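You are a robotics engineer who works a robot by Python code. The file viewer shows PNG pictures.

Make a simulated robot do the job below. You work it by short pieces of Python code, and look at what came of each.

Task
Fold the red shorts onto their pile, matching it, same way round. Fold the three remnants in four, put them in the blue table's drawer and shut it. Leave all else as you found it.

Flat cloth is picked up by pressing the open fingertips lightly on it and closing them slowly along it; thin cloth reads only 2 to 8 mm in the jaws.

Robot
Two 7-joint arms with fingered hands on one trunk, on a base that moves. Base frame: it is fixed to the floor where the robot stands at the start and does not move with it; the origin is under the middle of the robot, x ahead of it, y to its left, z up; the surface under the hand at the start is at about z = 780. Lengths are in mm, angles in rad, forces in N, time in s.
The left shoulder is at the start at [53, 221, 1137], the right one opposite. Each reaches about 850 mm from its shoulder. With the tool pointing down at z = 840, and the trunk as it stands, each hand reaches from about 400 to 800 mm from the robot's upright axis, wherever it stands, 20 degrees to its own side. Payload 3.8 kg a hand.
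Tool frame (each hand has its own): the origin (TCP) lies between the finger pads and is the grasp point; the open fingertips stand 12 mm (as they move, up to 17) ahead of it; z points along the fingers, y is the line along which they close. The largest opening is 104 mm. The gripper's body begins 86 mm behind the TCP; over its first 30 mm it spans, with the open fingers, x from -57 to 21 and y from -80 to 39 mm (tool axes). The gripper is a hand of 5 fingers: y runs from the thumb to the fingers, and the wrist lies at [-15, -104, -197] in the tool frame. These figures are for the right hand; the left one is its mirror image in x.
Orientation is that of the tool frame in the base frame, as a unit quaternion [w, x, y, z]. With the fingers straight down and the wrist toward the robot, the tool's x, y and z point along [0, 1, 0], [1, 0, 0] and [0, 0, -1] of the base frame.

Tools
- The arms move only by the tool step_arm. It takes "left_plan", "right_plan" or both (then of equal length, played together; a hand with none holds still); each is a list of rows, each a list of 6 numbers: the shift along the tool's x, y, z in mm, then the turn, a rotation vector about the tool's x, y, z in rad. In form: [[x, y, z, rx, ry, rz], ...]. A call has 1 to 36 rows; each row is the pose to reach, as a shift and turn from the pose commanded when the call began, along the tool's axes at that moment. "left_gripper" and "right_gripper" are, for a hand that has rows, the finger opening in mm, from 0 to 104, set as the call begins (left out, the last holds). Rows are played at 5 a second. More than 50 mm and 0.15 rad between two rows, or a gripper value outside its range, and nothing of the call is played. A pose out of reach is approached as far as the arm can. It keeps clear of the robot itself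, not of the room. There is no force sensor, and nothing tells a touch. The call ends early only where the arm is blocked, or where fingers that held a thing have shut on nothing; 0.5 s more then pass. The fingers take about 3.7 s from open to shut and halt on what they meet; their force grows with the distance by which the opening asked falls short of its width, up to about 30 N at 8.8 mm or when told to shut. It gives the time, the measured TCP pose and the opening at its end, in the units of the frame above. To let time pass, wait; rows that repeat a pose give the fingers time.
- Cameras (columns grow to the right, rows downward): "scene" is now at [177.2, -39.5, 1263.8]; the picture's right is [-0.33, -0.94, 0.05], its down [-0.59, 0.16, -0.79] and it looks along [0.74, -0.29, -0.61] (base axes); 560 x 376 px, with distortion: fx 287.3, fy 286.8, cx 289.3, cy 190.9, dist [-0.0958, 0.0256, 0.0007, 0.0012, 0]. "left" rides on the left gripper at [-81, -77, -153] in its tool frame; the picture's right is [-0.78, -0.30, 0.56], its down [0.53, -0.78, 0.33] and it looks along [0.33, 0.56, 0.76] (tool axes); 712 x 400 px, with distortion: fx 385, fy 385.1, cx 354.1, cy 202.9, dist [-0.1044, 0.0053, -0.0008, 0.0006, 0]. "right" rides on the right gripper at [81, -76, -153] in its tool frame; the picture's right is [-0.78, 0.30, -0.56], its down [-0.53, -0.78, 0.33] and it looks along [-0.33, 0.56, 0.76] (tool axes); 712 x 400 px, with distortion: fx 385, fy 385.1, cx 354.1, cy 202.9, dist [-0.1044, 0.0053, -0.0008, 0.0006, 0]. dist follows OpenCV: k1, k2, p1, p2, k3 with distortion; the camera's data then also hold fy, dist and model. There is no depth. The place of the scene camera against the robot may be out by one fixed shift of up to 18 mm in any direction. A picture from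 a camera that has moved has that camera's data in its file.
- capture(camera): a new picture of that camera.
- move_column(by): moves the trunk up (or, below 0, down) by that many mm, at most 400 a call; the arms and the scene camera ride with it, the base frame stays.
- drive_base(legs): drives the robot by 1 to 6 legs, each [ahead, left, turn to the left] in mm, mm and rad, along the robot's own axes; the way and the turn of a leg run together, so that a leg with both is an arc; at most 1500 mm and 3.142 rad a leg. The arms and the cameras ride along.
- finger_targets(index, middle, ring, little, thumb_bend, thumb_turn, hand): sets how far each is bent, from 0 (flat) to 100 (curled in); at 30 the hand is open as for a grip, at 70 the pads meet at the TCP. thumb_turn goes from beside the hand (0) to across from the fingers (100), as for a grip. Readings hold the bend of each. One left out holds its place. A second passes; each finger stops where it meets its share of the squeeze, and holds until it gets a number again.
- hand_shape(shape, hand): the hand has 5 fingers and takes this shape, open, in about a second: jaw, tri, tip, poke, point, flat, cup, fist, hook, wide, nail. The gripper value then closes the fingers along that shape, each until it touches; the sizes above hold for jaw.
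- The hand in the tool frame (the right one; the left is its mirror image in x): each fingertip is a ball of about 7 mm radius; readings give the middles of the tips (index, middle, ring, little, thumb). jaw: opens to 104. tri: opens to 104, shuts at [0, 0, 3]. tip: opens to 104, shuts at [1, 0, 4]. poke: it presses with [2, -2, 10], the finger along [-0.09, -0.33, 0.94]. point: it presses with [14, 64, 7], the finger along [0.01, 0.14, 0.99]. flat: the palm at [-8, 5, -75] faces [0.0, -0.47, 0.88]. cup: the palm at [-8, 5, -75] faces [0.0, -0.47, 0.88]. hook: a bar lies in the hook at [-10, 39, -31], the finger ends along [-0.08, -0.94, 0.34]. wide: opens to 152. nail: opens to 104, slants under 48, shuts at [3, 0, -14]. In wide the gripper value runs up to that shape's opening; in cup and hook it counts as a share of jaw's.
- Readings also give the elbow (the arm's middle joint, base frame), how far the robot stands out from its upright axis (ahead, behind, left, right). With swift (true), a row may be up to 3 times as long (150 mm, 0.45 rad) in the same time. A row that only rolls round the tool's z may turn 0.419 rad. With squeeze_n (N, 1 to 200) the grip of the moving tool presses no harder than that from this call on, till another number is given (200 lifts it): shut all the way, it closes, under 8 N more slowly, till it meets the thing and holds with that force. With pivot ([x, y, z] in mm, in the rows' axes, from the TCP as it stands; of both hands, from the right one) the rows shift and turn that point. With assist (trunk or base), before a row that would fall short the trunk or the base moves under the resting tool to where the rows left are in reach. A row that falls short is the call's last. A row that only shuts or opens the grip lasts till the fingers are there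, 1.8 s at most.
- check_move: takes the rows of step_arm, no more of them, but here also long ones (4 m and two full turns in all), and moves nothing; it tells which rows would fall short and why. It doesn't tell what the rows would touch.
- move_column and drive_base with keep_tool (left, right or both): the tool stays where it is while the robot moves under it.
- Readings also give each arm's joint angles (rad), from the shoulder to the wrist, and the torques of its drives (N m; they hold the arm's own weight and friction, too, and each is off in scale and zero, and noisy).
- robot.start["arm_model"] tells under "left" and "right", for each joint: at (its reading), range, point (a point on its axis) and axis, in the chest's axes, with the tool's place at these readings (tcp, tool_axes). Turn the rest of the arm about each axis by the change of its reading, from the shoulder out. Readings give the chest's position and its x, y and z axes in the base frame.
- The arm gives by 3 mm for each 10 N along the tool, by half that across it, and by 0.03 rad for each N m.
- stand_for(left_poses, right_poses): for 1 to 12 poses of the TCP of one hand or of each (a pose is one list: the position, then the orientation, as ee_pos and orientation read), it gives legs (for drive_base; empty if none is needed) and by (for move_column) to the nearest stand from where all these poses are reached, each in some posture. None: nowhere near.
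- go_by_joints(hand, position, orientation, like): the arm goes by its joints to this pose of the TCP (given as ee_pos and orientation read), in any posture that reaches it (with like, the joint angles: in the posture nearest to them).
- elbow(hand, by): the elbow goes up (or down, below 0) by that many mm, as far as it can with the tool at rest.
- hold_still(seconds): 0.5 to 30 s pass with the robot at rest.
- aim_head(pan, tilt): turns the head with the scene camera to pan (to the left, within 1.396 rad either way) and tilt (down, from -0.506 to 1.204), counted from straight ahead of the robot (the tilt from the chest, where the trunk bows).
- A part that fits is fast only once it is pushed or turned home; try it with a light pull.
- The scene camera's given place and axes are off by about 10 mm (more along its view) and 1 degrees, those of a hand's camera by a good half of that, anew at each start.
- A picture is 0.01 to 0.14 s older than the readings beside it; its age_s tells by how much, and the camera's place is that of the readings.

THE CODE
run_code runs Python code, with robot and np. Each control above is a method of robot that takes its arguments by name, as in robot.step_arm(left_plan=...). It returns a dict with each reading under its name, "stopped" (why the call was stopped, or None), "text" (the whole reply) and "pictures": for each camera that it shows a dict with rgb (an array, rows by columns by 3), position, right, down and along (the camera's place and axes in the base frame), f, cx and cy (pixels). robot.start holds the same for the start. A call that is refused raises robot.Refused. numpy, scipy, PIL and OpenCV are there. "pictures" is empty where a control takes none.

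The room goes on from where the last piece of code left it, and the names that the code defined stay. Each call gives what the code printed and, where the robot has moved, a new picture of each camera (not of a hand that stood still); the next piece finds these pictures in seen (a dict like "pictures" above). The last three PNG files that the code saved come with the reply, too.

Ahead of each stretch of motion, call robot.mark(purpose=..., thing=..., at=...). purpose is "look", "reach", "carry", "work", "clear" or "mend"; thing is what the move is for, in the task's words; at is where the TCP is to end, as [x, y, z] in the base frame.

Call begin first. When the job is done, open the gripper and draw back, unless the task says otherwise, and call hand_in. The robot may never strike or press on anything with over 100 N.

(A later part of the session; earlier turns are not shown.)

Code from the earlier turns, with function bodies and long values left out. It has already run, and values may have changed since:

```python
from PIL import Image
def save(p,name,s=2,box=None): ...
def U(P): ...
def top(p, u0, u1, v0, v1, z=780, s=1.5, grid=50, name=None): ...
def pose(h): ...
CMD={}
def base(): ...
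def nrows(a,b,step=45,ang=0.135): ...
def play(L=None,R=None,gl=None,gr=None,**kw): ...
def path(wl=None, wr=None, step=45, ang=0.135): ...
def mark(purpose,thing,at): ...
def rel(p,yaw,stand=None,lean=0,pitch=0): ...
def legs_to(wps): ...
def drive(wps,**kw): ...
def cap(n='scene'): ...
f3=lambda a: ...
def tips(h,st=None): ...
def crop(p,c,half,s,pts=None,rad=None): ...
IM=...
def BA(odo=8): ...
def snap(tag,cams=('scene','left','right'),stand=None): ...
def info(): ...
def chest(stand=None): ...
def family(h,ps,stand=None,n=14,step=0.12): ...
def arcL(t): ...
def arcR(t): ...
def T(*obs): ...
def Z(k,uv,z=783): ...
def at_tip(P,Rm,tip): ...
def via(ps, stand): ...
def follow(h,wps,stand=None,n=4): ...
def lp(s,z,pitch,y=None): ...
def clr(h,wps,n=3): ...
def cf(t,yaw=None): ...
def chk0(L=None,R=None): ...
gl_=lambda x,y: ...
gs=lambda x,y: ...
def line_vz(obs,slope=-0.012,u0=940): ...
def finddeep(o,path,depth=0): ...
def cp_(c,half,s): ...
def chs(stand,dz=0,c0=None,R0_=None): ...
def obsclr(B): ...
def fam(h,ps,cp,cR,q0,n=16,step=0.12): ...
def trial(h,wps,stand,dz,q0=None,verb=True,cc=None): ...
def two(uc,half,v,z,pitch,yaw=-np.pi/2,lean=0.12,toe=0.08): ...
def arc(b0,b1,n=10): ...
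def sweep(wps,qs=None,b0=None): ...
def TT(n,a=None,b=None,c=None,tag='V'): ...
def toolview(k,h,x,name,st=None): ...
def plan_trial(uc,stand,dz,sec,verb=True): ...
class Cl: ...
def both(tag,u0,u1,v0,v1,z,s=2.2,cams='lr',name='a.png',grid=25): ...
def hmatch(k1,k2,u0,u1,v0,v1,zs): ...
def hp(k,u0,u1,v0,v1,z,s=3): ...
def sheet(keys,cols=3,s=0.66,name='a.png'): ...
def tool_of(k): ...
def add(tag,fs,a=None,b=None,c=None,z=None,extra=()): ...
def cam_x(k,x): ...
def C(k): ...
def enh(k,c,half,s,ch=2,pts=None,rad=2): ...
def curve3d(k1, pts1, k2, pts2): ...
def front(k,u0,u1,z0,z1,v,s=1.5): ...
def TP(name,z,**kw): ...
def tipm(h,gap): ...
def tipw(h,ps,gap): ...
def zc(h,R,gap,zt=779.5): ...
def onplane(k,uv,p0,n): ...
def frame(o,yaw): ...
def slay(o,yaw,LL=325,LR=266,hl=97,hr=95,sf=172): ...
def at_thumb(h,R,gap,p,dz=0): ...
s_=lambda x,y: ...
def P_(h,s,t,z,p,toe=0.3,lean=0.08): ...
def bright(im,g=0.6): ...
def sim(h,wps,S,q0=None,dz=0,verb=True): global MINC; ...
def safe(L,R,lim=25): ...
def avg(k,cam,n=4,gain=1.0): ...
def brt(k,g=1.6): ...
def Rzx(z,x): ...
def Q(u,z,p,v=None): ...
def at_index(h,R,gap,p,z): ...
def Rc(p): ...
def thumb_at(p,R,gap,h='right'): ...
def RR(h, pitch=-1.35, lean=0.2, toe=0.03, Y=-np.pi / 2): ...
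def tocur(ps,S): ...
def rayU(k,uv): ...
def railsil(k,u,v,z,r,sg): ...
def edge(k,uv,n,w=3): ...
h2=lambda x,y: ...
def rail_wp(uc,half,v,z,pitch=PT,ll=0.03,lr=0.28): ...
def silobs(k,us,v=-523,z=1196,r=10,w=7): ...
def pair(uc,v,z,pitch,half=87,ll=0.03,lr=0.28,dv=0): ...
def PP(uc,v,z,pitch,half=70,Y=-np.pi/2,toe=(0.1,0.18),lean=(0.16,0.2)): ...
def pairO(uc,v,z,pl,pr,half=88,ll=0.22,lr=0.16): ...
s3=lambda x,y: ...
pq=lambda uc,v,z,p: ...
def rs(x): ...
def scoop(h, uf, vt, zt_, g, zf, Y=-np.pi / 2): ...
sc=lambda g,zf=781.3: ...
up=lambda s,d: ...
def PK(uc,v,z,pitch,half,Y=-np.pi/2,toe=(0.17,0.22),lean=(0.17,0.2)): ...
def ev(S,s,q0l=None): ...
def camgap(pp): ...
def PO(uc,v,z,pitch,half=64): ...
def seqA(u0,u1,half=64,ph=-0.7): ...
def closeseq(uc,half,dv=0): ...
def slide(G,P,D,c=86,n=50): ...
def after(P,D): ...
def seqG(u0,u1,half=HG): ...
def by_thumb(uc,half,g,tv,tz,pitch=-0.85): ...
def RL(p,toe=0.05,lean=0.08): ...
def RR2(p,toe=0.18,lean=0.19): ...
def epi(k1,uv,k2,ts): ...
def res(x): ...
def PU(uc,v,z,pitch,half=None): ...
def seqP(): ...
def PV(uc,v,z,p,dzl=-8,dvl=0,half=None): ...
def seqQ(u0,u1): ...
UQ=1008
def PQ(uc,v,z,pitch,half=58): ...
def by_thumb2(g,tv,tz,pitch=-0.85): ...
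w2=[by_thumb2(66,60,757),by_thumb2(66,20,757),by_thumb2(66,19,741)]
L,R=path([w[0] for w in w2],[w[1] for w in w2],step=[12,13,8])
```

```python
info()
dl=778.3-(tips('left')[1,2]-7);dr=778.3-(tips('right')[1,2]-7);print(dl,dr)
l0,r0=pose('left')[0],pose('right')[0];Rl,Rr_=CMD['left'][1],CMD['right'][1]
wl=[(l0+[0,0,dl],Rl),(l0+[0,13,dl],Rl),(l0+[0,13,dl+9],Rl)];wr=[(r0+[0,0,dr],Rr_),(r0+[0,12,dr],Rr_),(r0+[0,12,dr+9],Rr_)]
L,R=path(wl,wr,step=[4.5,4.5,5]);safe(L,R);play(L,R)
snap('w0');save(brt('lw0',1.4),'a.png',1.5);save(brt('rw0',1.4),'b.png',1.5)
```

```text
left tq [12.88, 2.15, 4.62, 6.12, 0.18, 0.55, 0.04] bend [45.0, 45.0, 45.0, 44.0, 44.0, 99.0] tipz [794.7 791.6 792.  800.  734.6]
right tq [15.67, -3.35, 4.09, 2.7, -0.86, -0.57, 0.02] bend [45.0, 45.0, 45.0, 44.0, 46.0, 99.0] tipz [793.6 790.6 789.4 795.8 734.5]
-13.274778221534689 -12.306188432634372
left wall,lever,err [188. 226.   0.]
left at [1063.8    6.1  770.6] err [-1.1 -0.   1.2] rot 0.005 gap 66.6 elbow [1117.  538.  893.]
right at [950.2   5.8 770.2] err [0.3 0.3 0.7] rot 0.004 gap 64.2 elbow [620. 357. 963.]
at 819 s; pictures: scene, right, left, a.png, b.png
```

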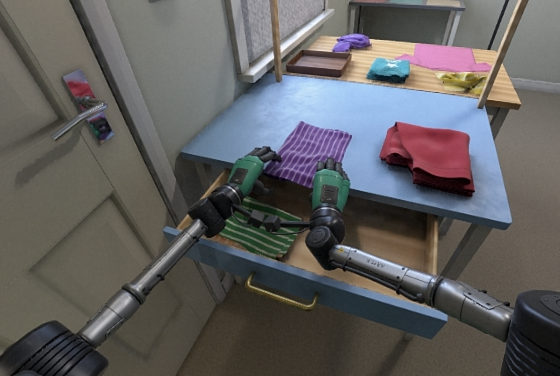

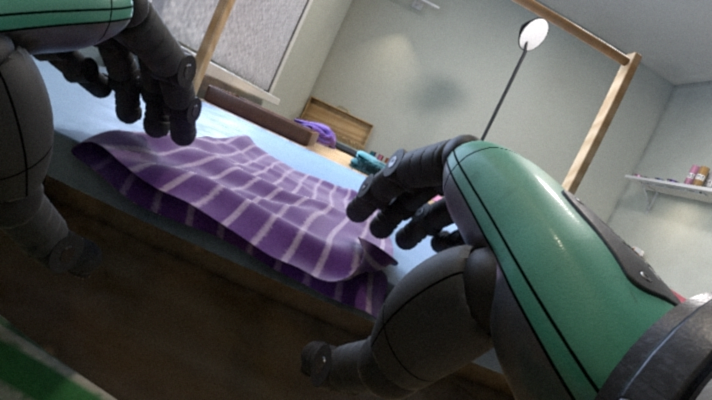

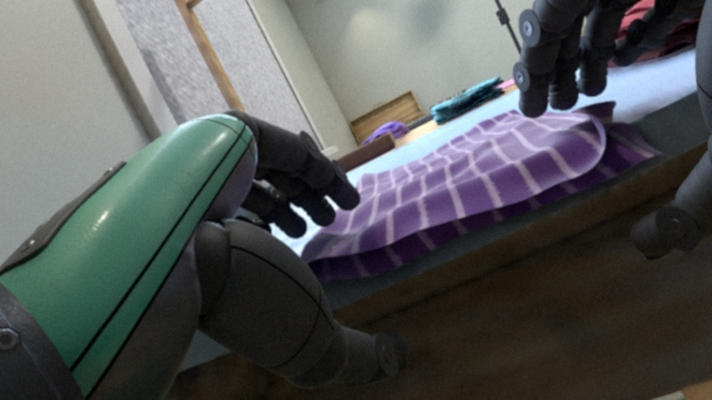

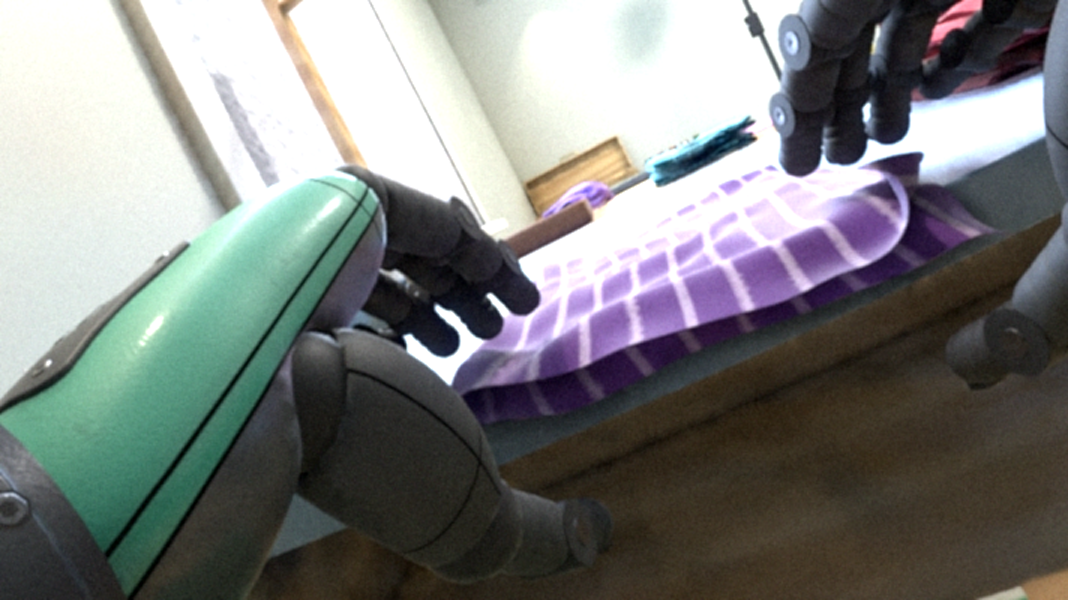

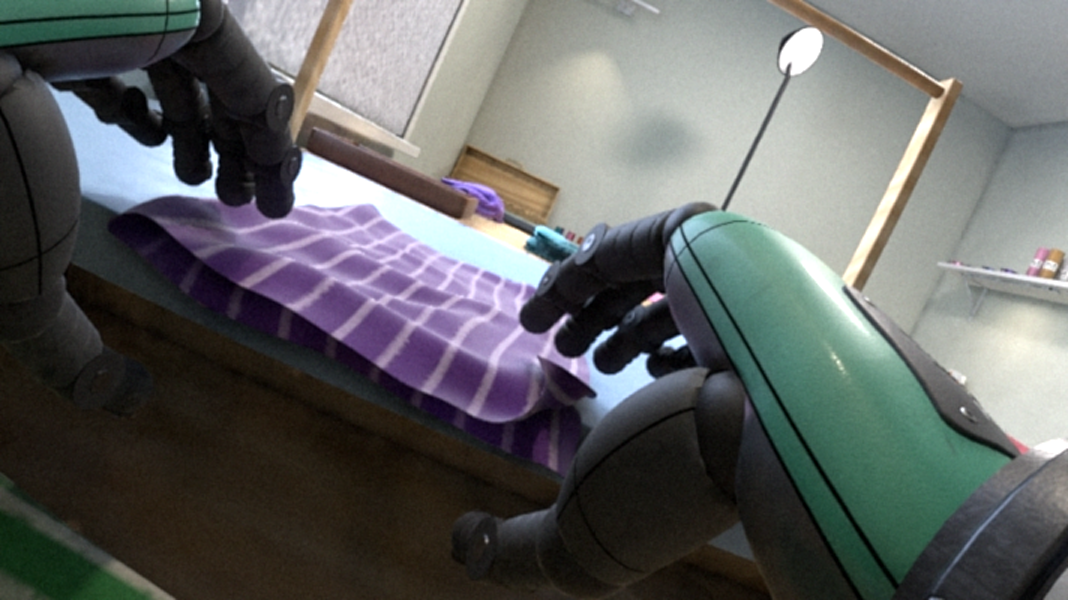

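```python
import inspect
info()
snap('x0')
```

```text
left tq [12.75, 2.45, 4.76, 5.97, 0.15, 0.6, 0.04] bend [45.0, 45.0, 45.0, 44.0, 44.0, 99.0] tipz [791.5 788.4 788.9 796.8 731.6]
right tq [15.41, -3.4, 4.4, 3.01, -0.9, -0.48, -0.01] bend [45.0, 45.0, 45.0, 44.0, 46.0, 99.0] tipz [791.  788.  786.8 793.2 731.9]
at 819 s; pictures: none, as the robot has not moved
```

```python
from PIL import Image
for k in ('sx0','lx0','rx0'):
    im=Image.fromarray(IM[k][0]['rgb']); im=im.resize((im.width*2,im.height*2),Image.LANCZOS); im.save('/tmp/%s.png'%k)
for g in (66,55,44,33,22,11,6,0):
    L,R=by_thumb2(g,19,760)
    print(g,np.round(L[0]),np.round(tipw('left',L,g),0).tolist())
```

```text
66 [1066.   -6.  792.] [[1061.0, -36.0, 820.0], [1077.0, -38.0, 817.0], [1094.0, -38.0, 817.0], [1111.0, -32.0, 824.0], [1064.0, 19.0, 760.0]]
55 [1066.   -2.  788.] [[1061.0, -28.0, 812.0], [1077.0, -30.0, 809.0], [1094.0, -31.0, 809.0], [1111.0, -24.0, 816.0], [1064.0, 19.0, 760.0]]
44 [1066.    1.  784.] [[1060.0, -21.0, 804.0], [1077.0, -23.0, 801.0], [1094.0, -23.0, 801.0], [1111.0, -17.0, 808.0], [1065.0, 19.0, 760.0]]
33 [1066.    5.  780.] [[1060.0, -14.0, 795.0], [1077.0, -16.0, 793.0], [1094.0, -16.0, 793.0], [1110.0, -10.0, 800.0], [1065.0, 19.0, 760.0]]
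22 [1066.    9.  776.] [[1060.0, -6.0, 787.0], [1077.0, -8.0, 785.0], [1093.0, -8.0, 785.0], [1110.0, -2.0, 792.0], [1065.0, 19.0, 760.0]]
11 [1066.   12.  771.] [[1060.0, 1.0, 779.0], [1076.0, -1.0, 777.0], [1093.0, -1.0, 777.0], [1110.0, 5.0, 784.0], [1065.0, 19.0, 760.0]]
6 [1066.   14.  770.] [[1060.0, 4.0, 775.0], [1076.0, 2.0, 773.0], [1093.0, 2.0, 773.0], [1110.0, 9.0, 780.0], [1065.0, 19.0, 760.0]]
0 [1066.   16.  767.] [[1060.0, 9.0, 771.0], [1076.0, 6.0, 768.0], [1093.0, 6.0, 768.0], [1110.0, 13.0, 775.0], [1065.0, 19.0, 760.0]]
at 819 s; pictures: sx0.png, lx0.png, rx0.png
```

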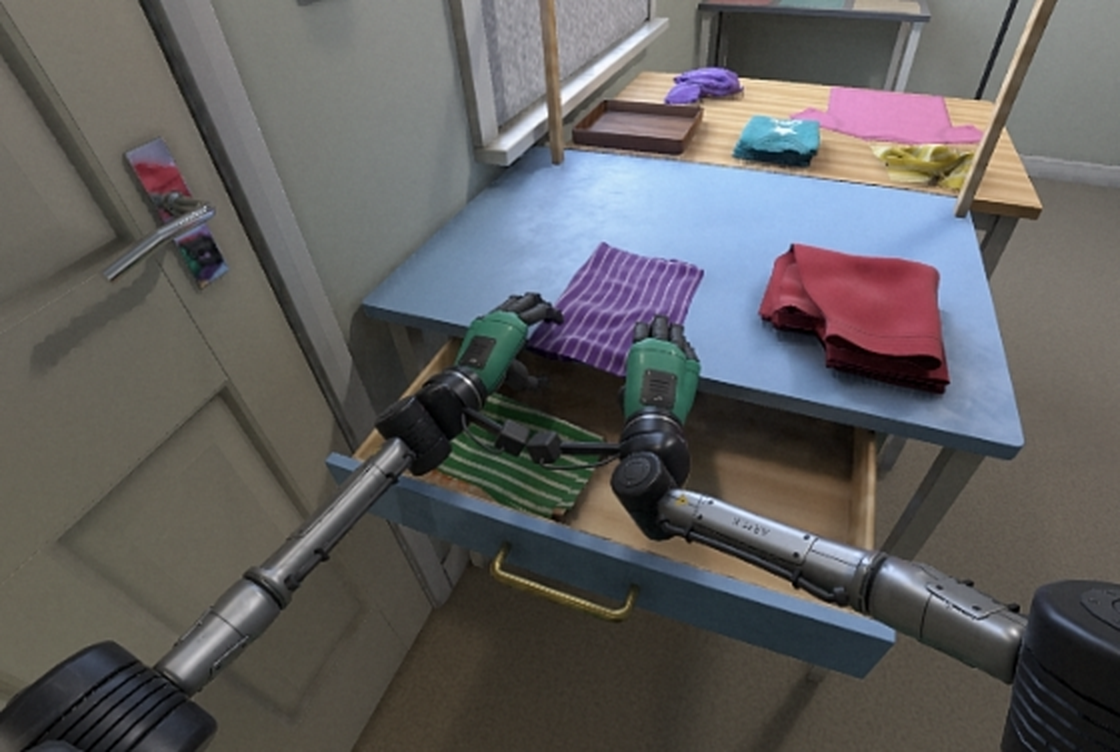

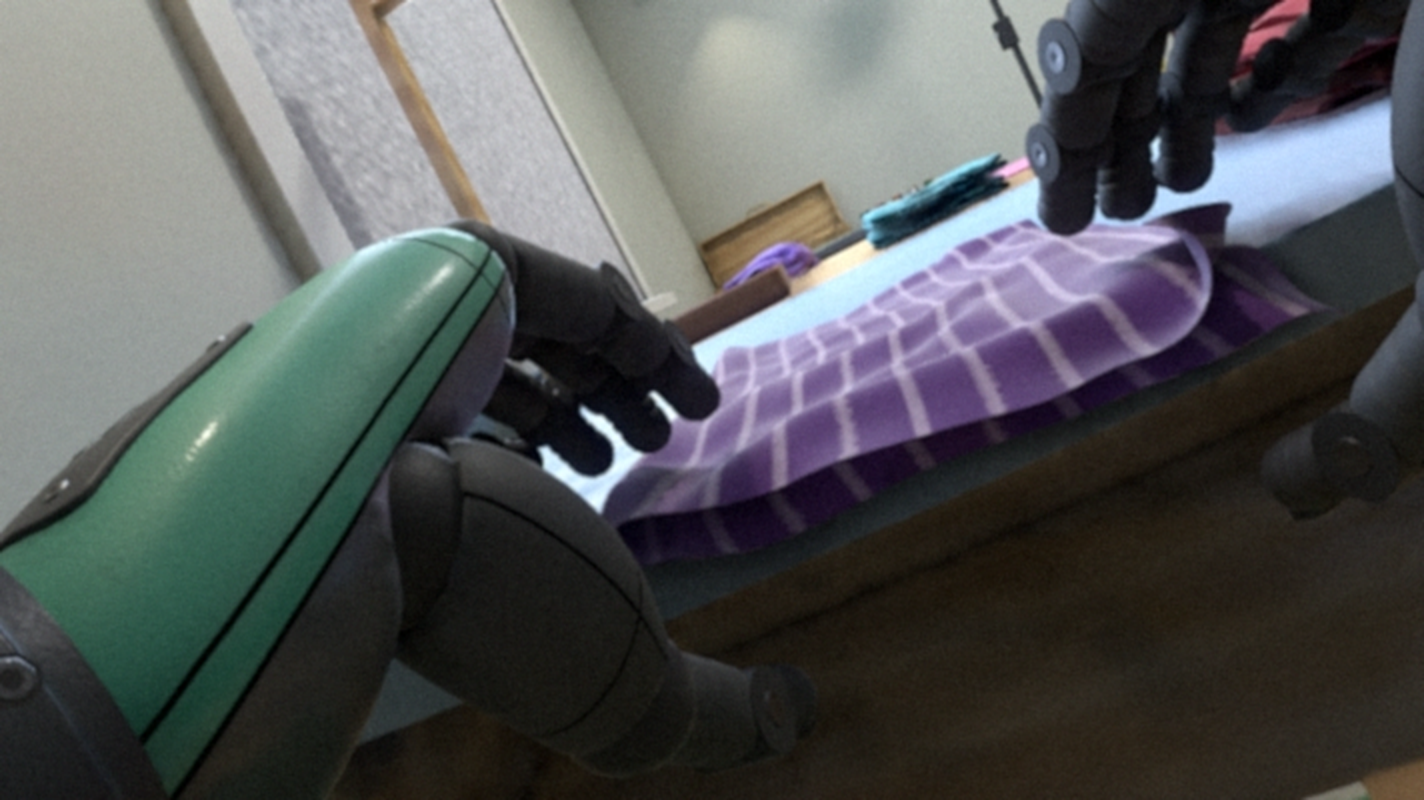

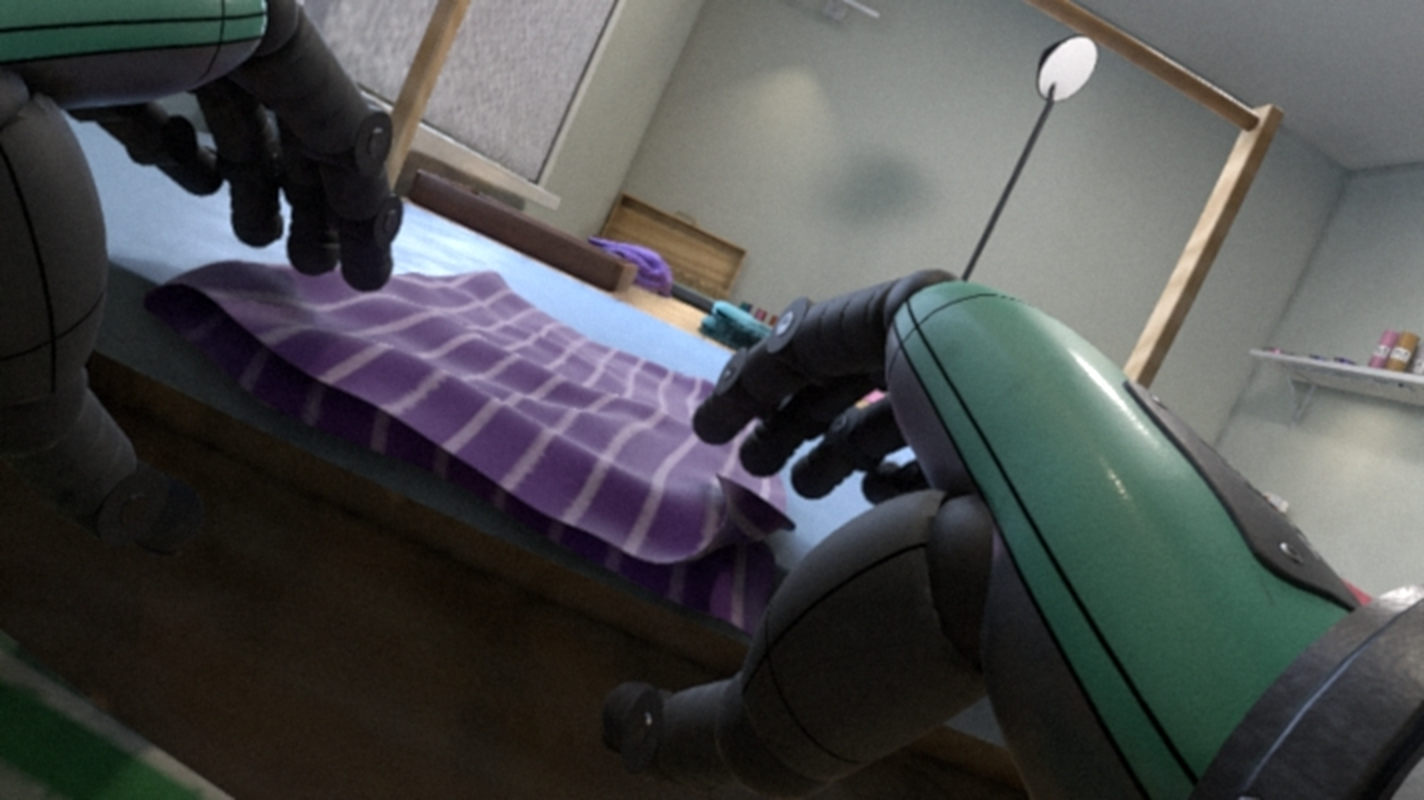

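```python
Image.fromarray(crop(brt('lx0',1.8),(490,200),(190,110),4)).save('/tmp/a.png')
Image.fromarray(crop(brt('rx0',1.8),(240,230),(190,110),4)).save('/tmp/b.png')
```

```text
at 819 s; pictures: a.png, b.png
```

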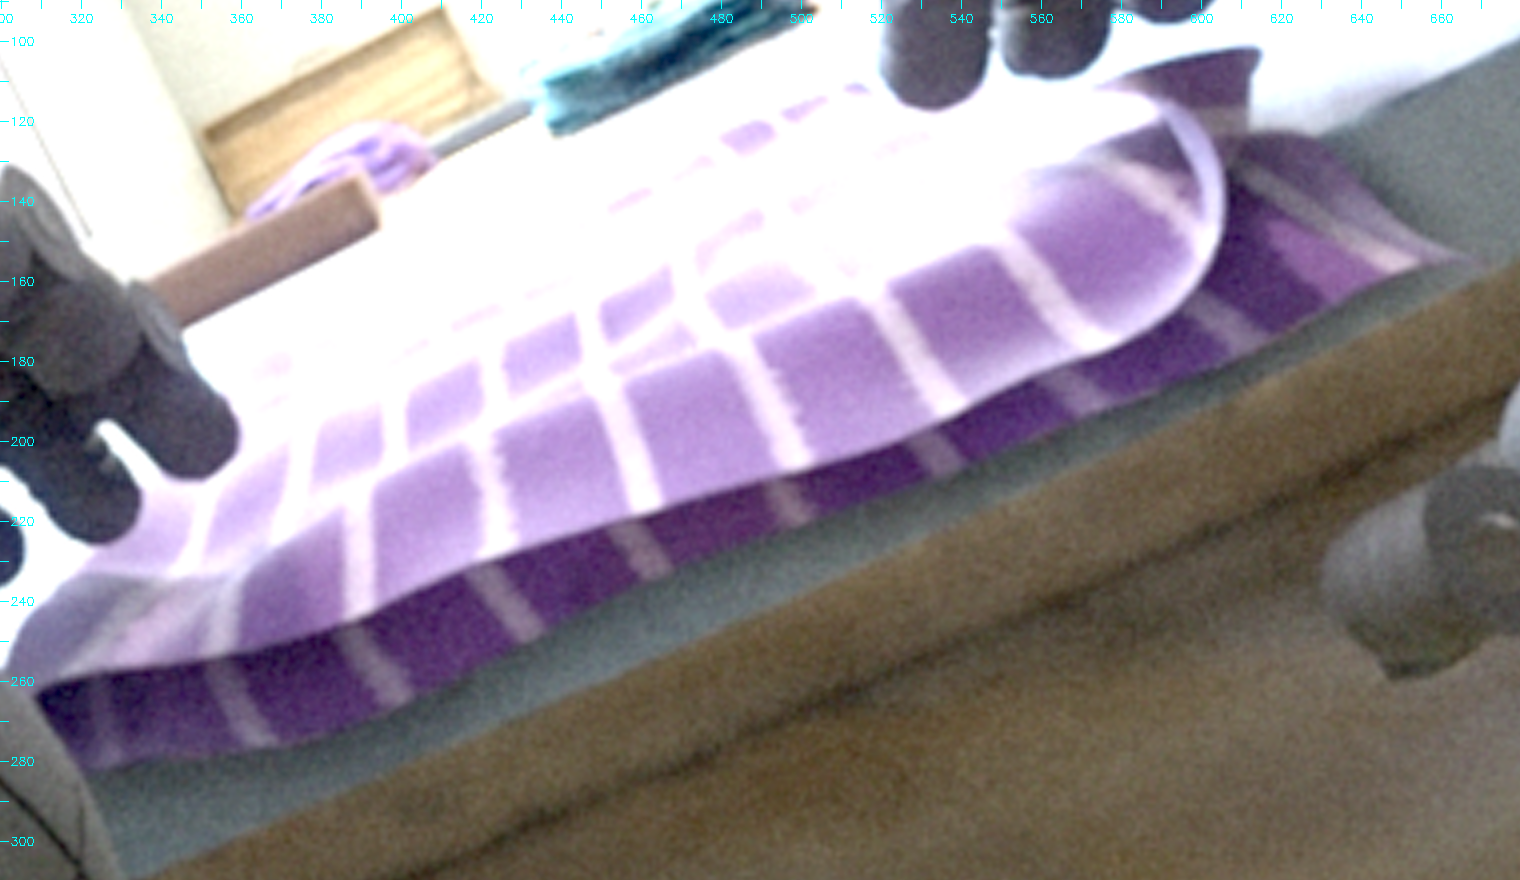

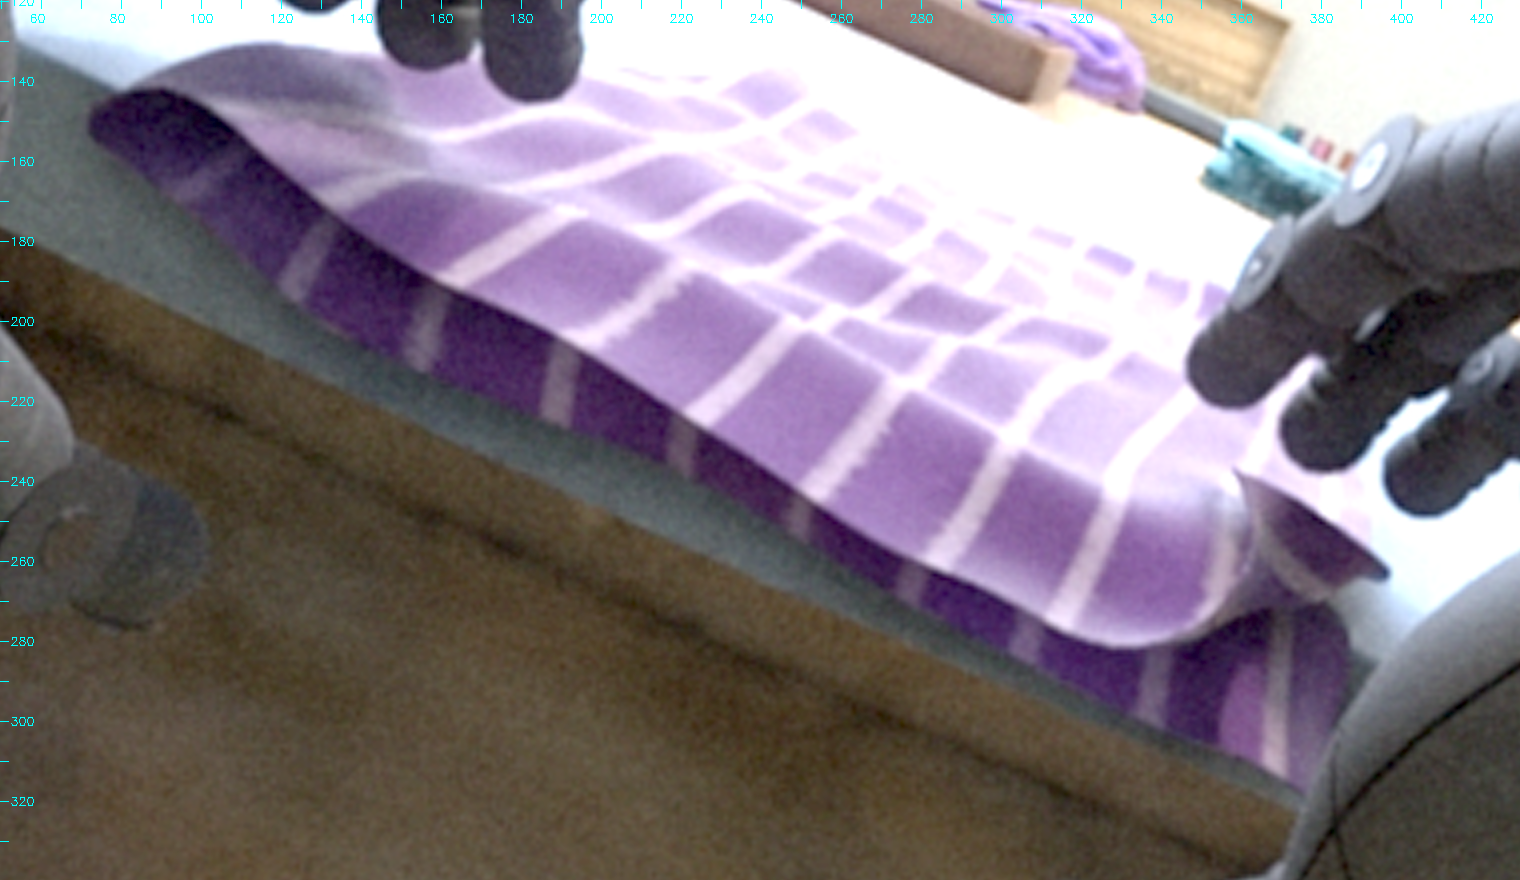

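```python
Lo=[(326,280),(365,276),(400,266),(432,249),(464,234),(500,221),(536,207),(572,193),(612,176),(651,157)]
Ro=[(94,168),(122,195),(154,212),(189,226),(220,240),(249,255),(277,270),(305,285),(338,301),(369,313)]
for a,b in zip(Lo,Ro): print('low',T(('lx0',a),('rx0',b)))
Lt=[(320,257),(355,253),(389,243),(424,229),(461,217),(498,206),(537,194),(573,177),(601,149)]
Rt=[(106,147),(131,171),(161,191),(193,205),(222,224),(252,244),(283,261),(315,276),(353,275)]
for a,b in zip(Lt,Rt): print('top',T(('lx0',a),('rx0',b)))
print('ear',T(('lx0',(590,115)),('rx0',(359,237))), T(('lx0',(614,102)),('rx0',(397,264))))
for h in('left','right'): print(h,np.round(U(tips(h))).tolist())
```

```text
low (array([1074.7,   23.9,  774.4]), [0.8, 0.8])
low (array([1058.3,   25.2,  769.3]), [1.0, 1.0])
low (array([1043.7,   21.9,  766.6]), [0.4, 0.4])
low (array([1028.6,   16.2,  765.5]), [0.7, 0.7])
low (array([1013.5,   14.8,  765.1]), [0.9, 0.9])
low (array([998.2,  19. , 765.5]), [0.6, 0.6])
low (array([983.9,  24.4, 766.5]), [0.5, 0.5])
low (array([970.2,  28.5, 767. ]), [0.5, 0.5])
low (array([954.6,  30.5, 767. ]), [0.6, 0.6])
low (array([941.5,  36.4, 769.6]), [0.3, 0.3])
top (array([1071.7,   25.4,  785.4]), [0.5, 0.5])
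top (array([1057.1,   27. ,  781. ]), [0.6, 0.6])
top (array([1042.9,   25. ,  778.2]), [0.8, 0.8])
top (array([1027.7,   25.6,  778.1]), [0.3, 0.3])
top (array([1012.6,   29.2,  777.2]), [0.5, 0.5])
top (array([997.9,  28.8, 774.6]), [0.7, 0.7])
top (array([983. ,  29.8, 773.2]), [0.3, 0.3])
top (array([968.1,  29.8, 773. ]), [0.5, 0.5])
top (array([952.4,  24.4, 777.5]), [0.3, 0.3])
ear (array([959.9,  41.8, 796.6]), [2.0, 2.0]) (array([933.4,  10.7, 788. ]), [1.0, 1.0])
left [[1058.0, -23.0, 798.0], [1075.0, -26.0, 795.0], [1093.0, -26.0, 796.0], [1109.0, -20.0, 804.0], [1062.0, 31.0, 739.0]]
right [[957.0, -23.0, 798.0], [940.0, -27.0, 795.0], [923.0, -28.0, 794.0], [907.0, -24.0, 800.0], [951.0, 31.0, 739.0]]
at 819 s; pictures: none, as the robot has not moved
```

```python
for k,uv in (('lx0',(660,110)),('lx0',(632,122)),('rx0',(60,134)),('rx0',(75,141)),('rx0',(391,286))): print(k,uv,Z(k,uv,779.5))
print('ear',T(('lx0',(614,102)),('rx0',(359,237))))
gs=[60.4,54.8,49.2,43.6,38,32.4,26.8,21.2,15.6,10,6,6,6]
tv=[24,19.5,19,19,19,19,18.5,18.5,18.5,18,16,14.5,14.5]
tz=[741,746,749.5,753,756.5,760,763.5,767.5,772,776.5,781,783.5,783.5]
Lr=[];Rr=[]
for g,a,b in zip(gs,tv,tz):
    l,r=by_thumb2(g,a,b);Lr.append(l);Rr.append(r)
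    print(g,np.round(l[0]),np.round(r[0]),np.round(tipw('left',l,g)[:3,1:]).tolist(),np.round(tipw('right',r,g)[:3,1:]).tolist())
print(CMD['left'][0],CMD['right'][0]);chk0(Lr,Rr)
```

```text
lx0 (660, 110) [[921.4  18.7 779.5]]
lx0 (632, 122) [[932.8  16.4 779.5]]
rx0 (60, 134) [[1097.4   19.6  779.5]]
rx0 (75, 141) [[1089.6   19.4  779.5]]
rx0 (391, 286) [[934.2  22.4 779.5]]
ear (array([963.7,  66.6, 802. ]), [2.2, 2.2])
60.4 [1066.    1.  771.] [950.   0. 771.] [[-27.0, 797.0], [-29.0, 794.0], [-29.0, 794.0]] [[-27.0, 797.0], [-30.0, 794.0], [-31.0, 793.0]]
54.8 [1066.   -2.  774.] [950.  -2. 774.] [[-28.0, 798.0], [-30.0, 795.0], [-30.0, 795.0]] [[-28.0, 797.0], [-31.0, 794.0], [-32.0, 794.0]]
49.2 [1066.   -1.  775.] [950.  -1. 775.] [[-25.0, 797.0], [-27.0, 794.0], [-27.0, 794.0]] [[-24.0, 797.0], [-28.0, 794.0], [-29.0, 793.0]]
43.6 [1066.    1.  777.] [950.   1. 776.] [[-21.0, 796.0], [-23.0, 794.0], [-23.0, 794.0]] [[-21.0, 796.0], [-24.0, 793.0], [-25.0, 793.0]]
38 [1066.    3.  778.] [950.   3. 778.] [[-17.0, 796.0], [-19.0, 793.0], [-19.0, 793.0]] [[-17.0, 796.0], [-20.0, 793.0], [-21.0, 792.0]]
32.4 [1066.    5.  779.] [950.   5. 779.] [[-13.0, 795.0], [-15.0, 792.0], [-15.0, 792.0]] [[-13.0, 795.0], [-16.0, 792.0], [-18.0, 791.0]]
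26.8 [1066.    6.  781.] [950.   6. 781.] [[-10.0, 794.0], [-12.0, 792.0], [-12.0, 792.0]] [[-10.0, 794.0], [-13.0, 791.0], [-14.0, 791.0]]
21.2 [1066.    8.  783.] [950.   8. 783.] [[-6.0, 794.0], [-8.0, 792.0], [-8.0, 792.0]] [[-6.0, 794.0], [-9.0, 791.0], [-10.0, 791.0]]
15.6 [1066.   10.  785.] [950.  10. 785.] [[-2.0, 794.0], [-4.0, 792.0], [-5.0, 792.0]] [[-2.0, 795.0], [-5.0, 792.0], [-7.0, 791.0]]
10 [1066.   12.  788.] [950.  12. 788.] [[1.0, 795.0], [-1.0, 792.0], [-1.0, 792.0]] [[1.0, 795.0], [-2.0, 792.0], [-3.0, 791.0]]
6 [1066.   11.  791.] [950.  11. 791.] [[1.0, 796.0], [-1.0, 794.0], [-1.0, 794.0]] [[2.0, 796.0], [-1.0, 794.0], [-3.0, 793.0]]
6 [1066.    9.  793.] [950.   9. 793.] [[-0.0, 799.0], [-2.0, 796.0], [-2.0, 796.0]] [[0.0, 799.0], [-3.0, 796.0], [-4.0, 796.0]]
6 [1066.    9.  793.] [950.   9. 793.] [[-0.0, 799.0], [-2.0, 796.0], [-2.0, 796.0]] [[0.0, 799.0], [-3.0, 796.0], [-4.0, 796.0]]
[1064.9     6.08  769.43] [949.92   5.54 769.49]
at 819 s; pictures: scene
```

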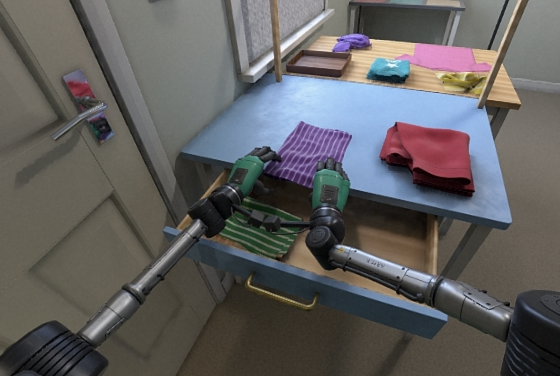

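```python
mark('reach','purple remnant',[1008,9,793])
r=play(Lr,Rr,0,0,squeeze_n=14)
info()
snap('x1')
for h in('left','right'): print(h,np.round(U(tips(h))).tolist())
```

```text
left at [1065.1    9.2  794.2] err [-0.9 -0.3  1.1] rot 0.005 gap 0.0 elbow [1136.  545.  902.]
right at [949.9   9.9 793.3] err [-0.1  0.5  0.3] rot 0.004 gap 0.0 elbow [604. 351. 966.]
left tq [12.39, 2.48, 5.86, 5.65, 0.01, 0.53, 0.02] bend [69.0, 71.0, 72.0, 72.0, 70.0, 100.0] tipz [788.9 783.7 782.2 789.6 778.9]
right tq [14.74, -3.45, 4.93, 2.97, -0.98, -0.47, 0.03] bend [70.0, 71.0, 72.0, 72.0, 70.0, 100.0] tipz [785.7 782.1 781.  786.  775.3]
left [[1059.0, 4.0, 796.0], [1075.0, 4.0, 791.0], [1092.0, 6.0, 789.0], [1109.0, 11.0, 797.0], [1064.0, 12.0, 786.0]]
right [[957.0, 7.0, 793.0], [939.0, 2.0, 789.0], [923.0, 4.0, 788.0], [906.0, 9.0, 793.0], [951.0, 13.0, 782.0]]
at 822 s; pictures: scene, right, left
```

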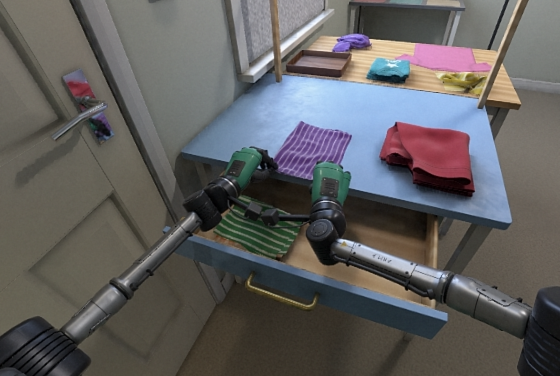

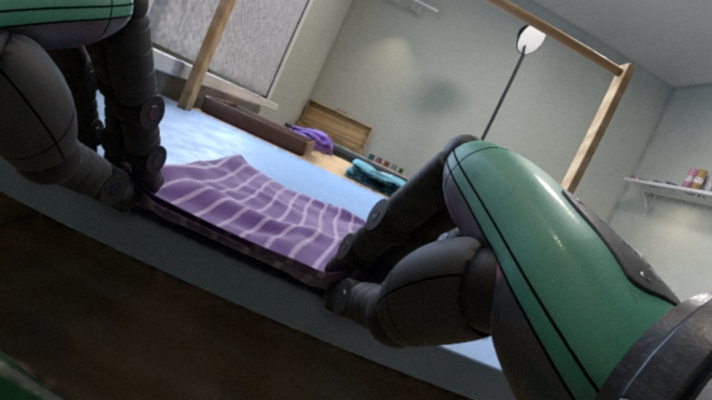

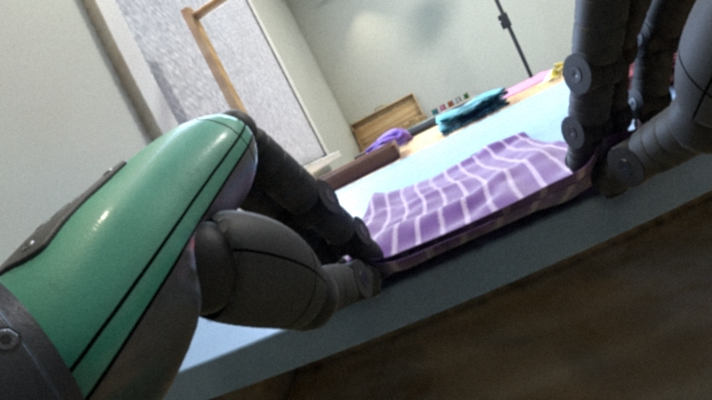

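```python
a=crop(brt('lx1',2.2),(600,160),(60,45),8);b=crop(brt('lx1',2.2),(380,260),(60,45),8)
c=crop(brt('rx1',2.2),(140,190),(60,45),8);d=crop(brt('rx1',2.2),(335,275),(60,45),8)
Image.fromarray(np.vstack([np.hstack([b,a]),np.hstack([c,d])])).save('/tmp/a.png')
```

```text
at 822 s; pictures: a.png
```

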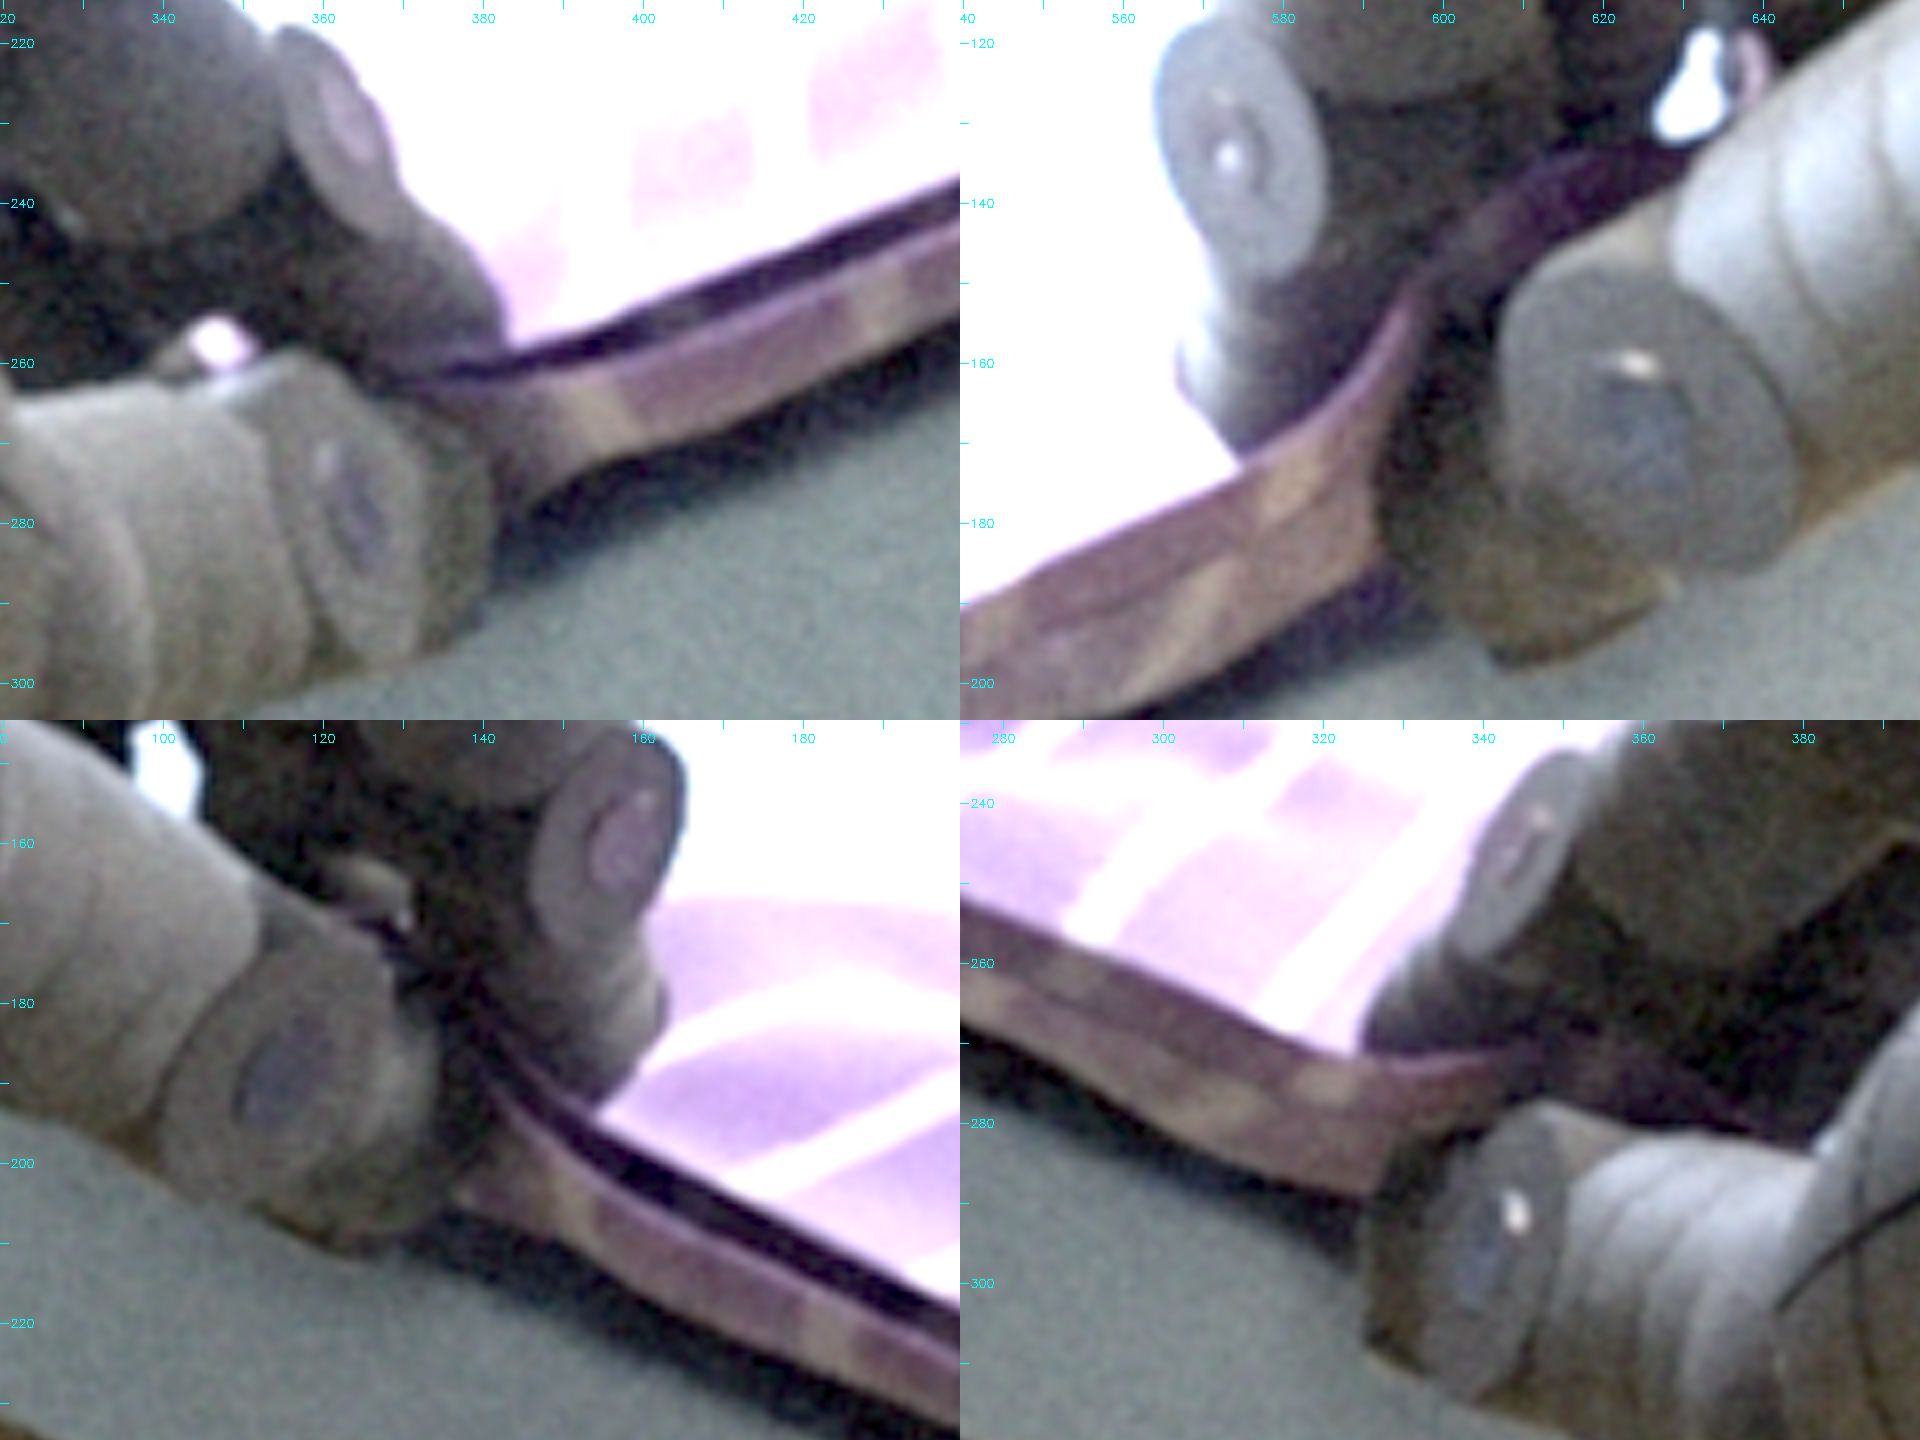

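```python
mark('carry','purple remnant',[862,190,935])
wp=[PQ(UQ,16,812,-0.85),PQ(UQ,40,865,-0.85)]
L,R=path([w[0] for w in wp],[w[1] for w in wp],step=[12,25])
print(len(L));chk0(L,R)
r=play(L,R)
snap('x2')
```

```text
5
left at [1064.3   39.5  866.1] err [-1.7 -0.5  1.1] rot 0.006 gap 0.0 elbow [1191.  572.  937.]
right at [950.4  41.  866.2] err [0.4 1.  1.2] rot 0.004 gap 0.0 elbow [568. 336. 980.]
at 824 s; pictures: scene, right, left
```

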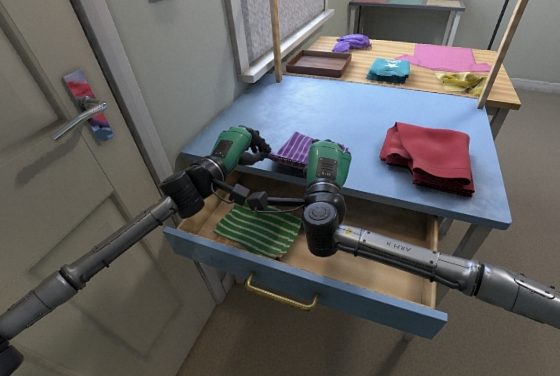

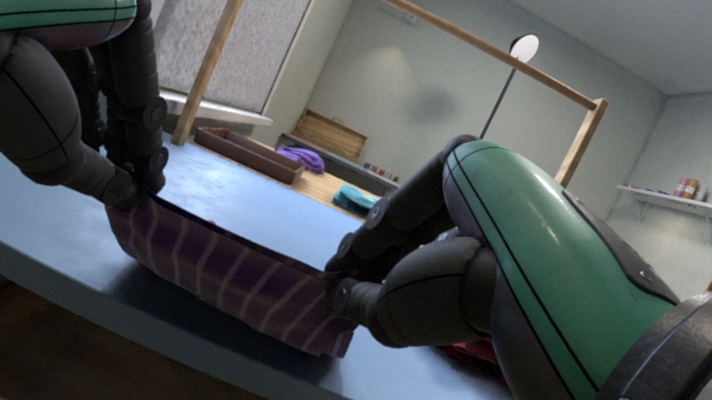

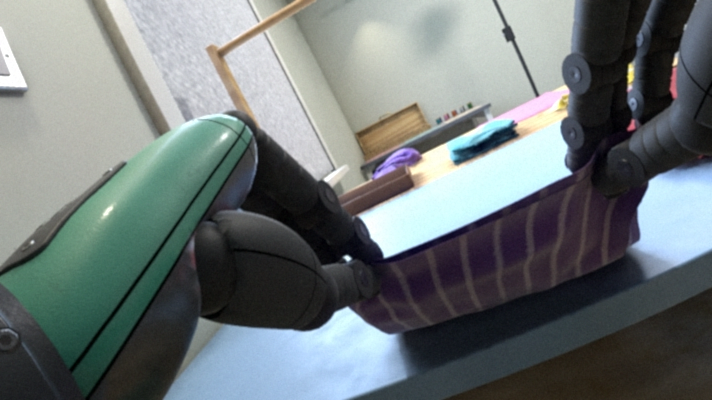

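```python
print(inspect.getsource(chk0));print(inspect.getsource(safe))
wp=[PQ(UQ,55,935,-0.85),PQ(UQ-4,85,1000,-0.9),PQ(975,112,1002,-0.88),PQ(925,138,985,-0.85),PQ(878,172,955,-0.8),PQ(862,190,935,-0.75)]
L,R=path([w[0] for w in wp],[w[1] for w in wp],step=[36,36,30,32,30,16])
print(len(L),[round(camgap(w)) for w in wp]);print(chk0(L,R))
```

```text
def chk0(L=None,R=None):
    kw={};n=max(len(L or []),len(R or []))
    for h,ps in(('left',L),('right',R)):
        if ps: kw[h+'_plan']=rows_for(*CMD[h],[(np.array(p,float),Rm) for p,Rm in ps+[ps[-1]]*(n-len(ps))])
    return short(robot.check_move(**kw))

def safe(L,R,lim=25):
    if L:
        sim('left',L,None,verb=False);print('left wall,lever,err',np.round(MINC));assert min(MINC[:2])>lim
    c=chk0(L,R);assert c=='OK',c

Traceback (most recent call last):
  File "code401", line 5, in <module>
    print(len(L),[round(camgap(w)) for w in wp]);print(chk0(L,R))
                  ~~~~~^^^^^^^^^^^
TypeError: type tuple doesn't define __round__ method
at 824 s; pictures: none, as the robot has not moved
```

```python
print(len(L),[camgap(w) for w in wp])
safe(L,R)
r=play(L,R)
snap('x3')
Image.fromarray(np.hstack([front('sx3',700,1050,650,1000,190,s=2),top(brt('sx3',1.5),700,1050,-50,300,z=673,s=2)])).save('/tmp/a.png')
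```

```text
13 [(array([36., -2., -3.]), 36), (array([34., -2., -3.]), 34), (array([35., -2., -3.]), 35), (array([36., -2., -3.]), 36), (array([38., -2., -3.]), 38), (array([40., -2., -3.]), 40)]
left wall,lever,err [ 52. 152.   0.]
left at [918.  189.9 935.9] err [-2.  -0.1  0.9] rot 0.004 gap 0.0 elbow [1225.  607.  966.]
right at [804.  190.7 936.3] err [-0.   0.7  1.3] rot 0.003 gap 0.0 elbow [ 401.  370. 1000.]
at 828 s; pictures: scene, right, left, a.png
```

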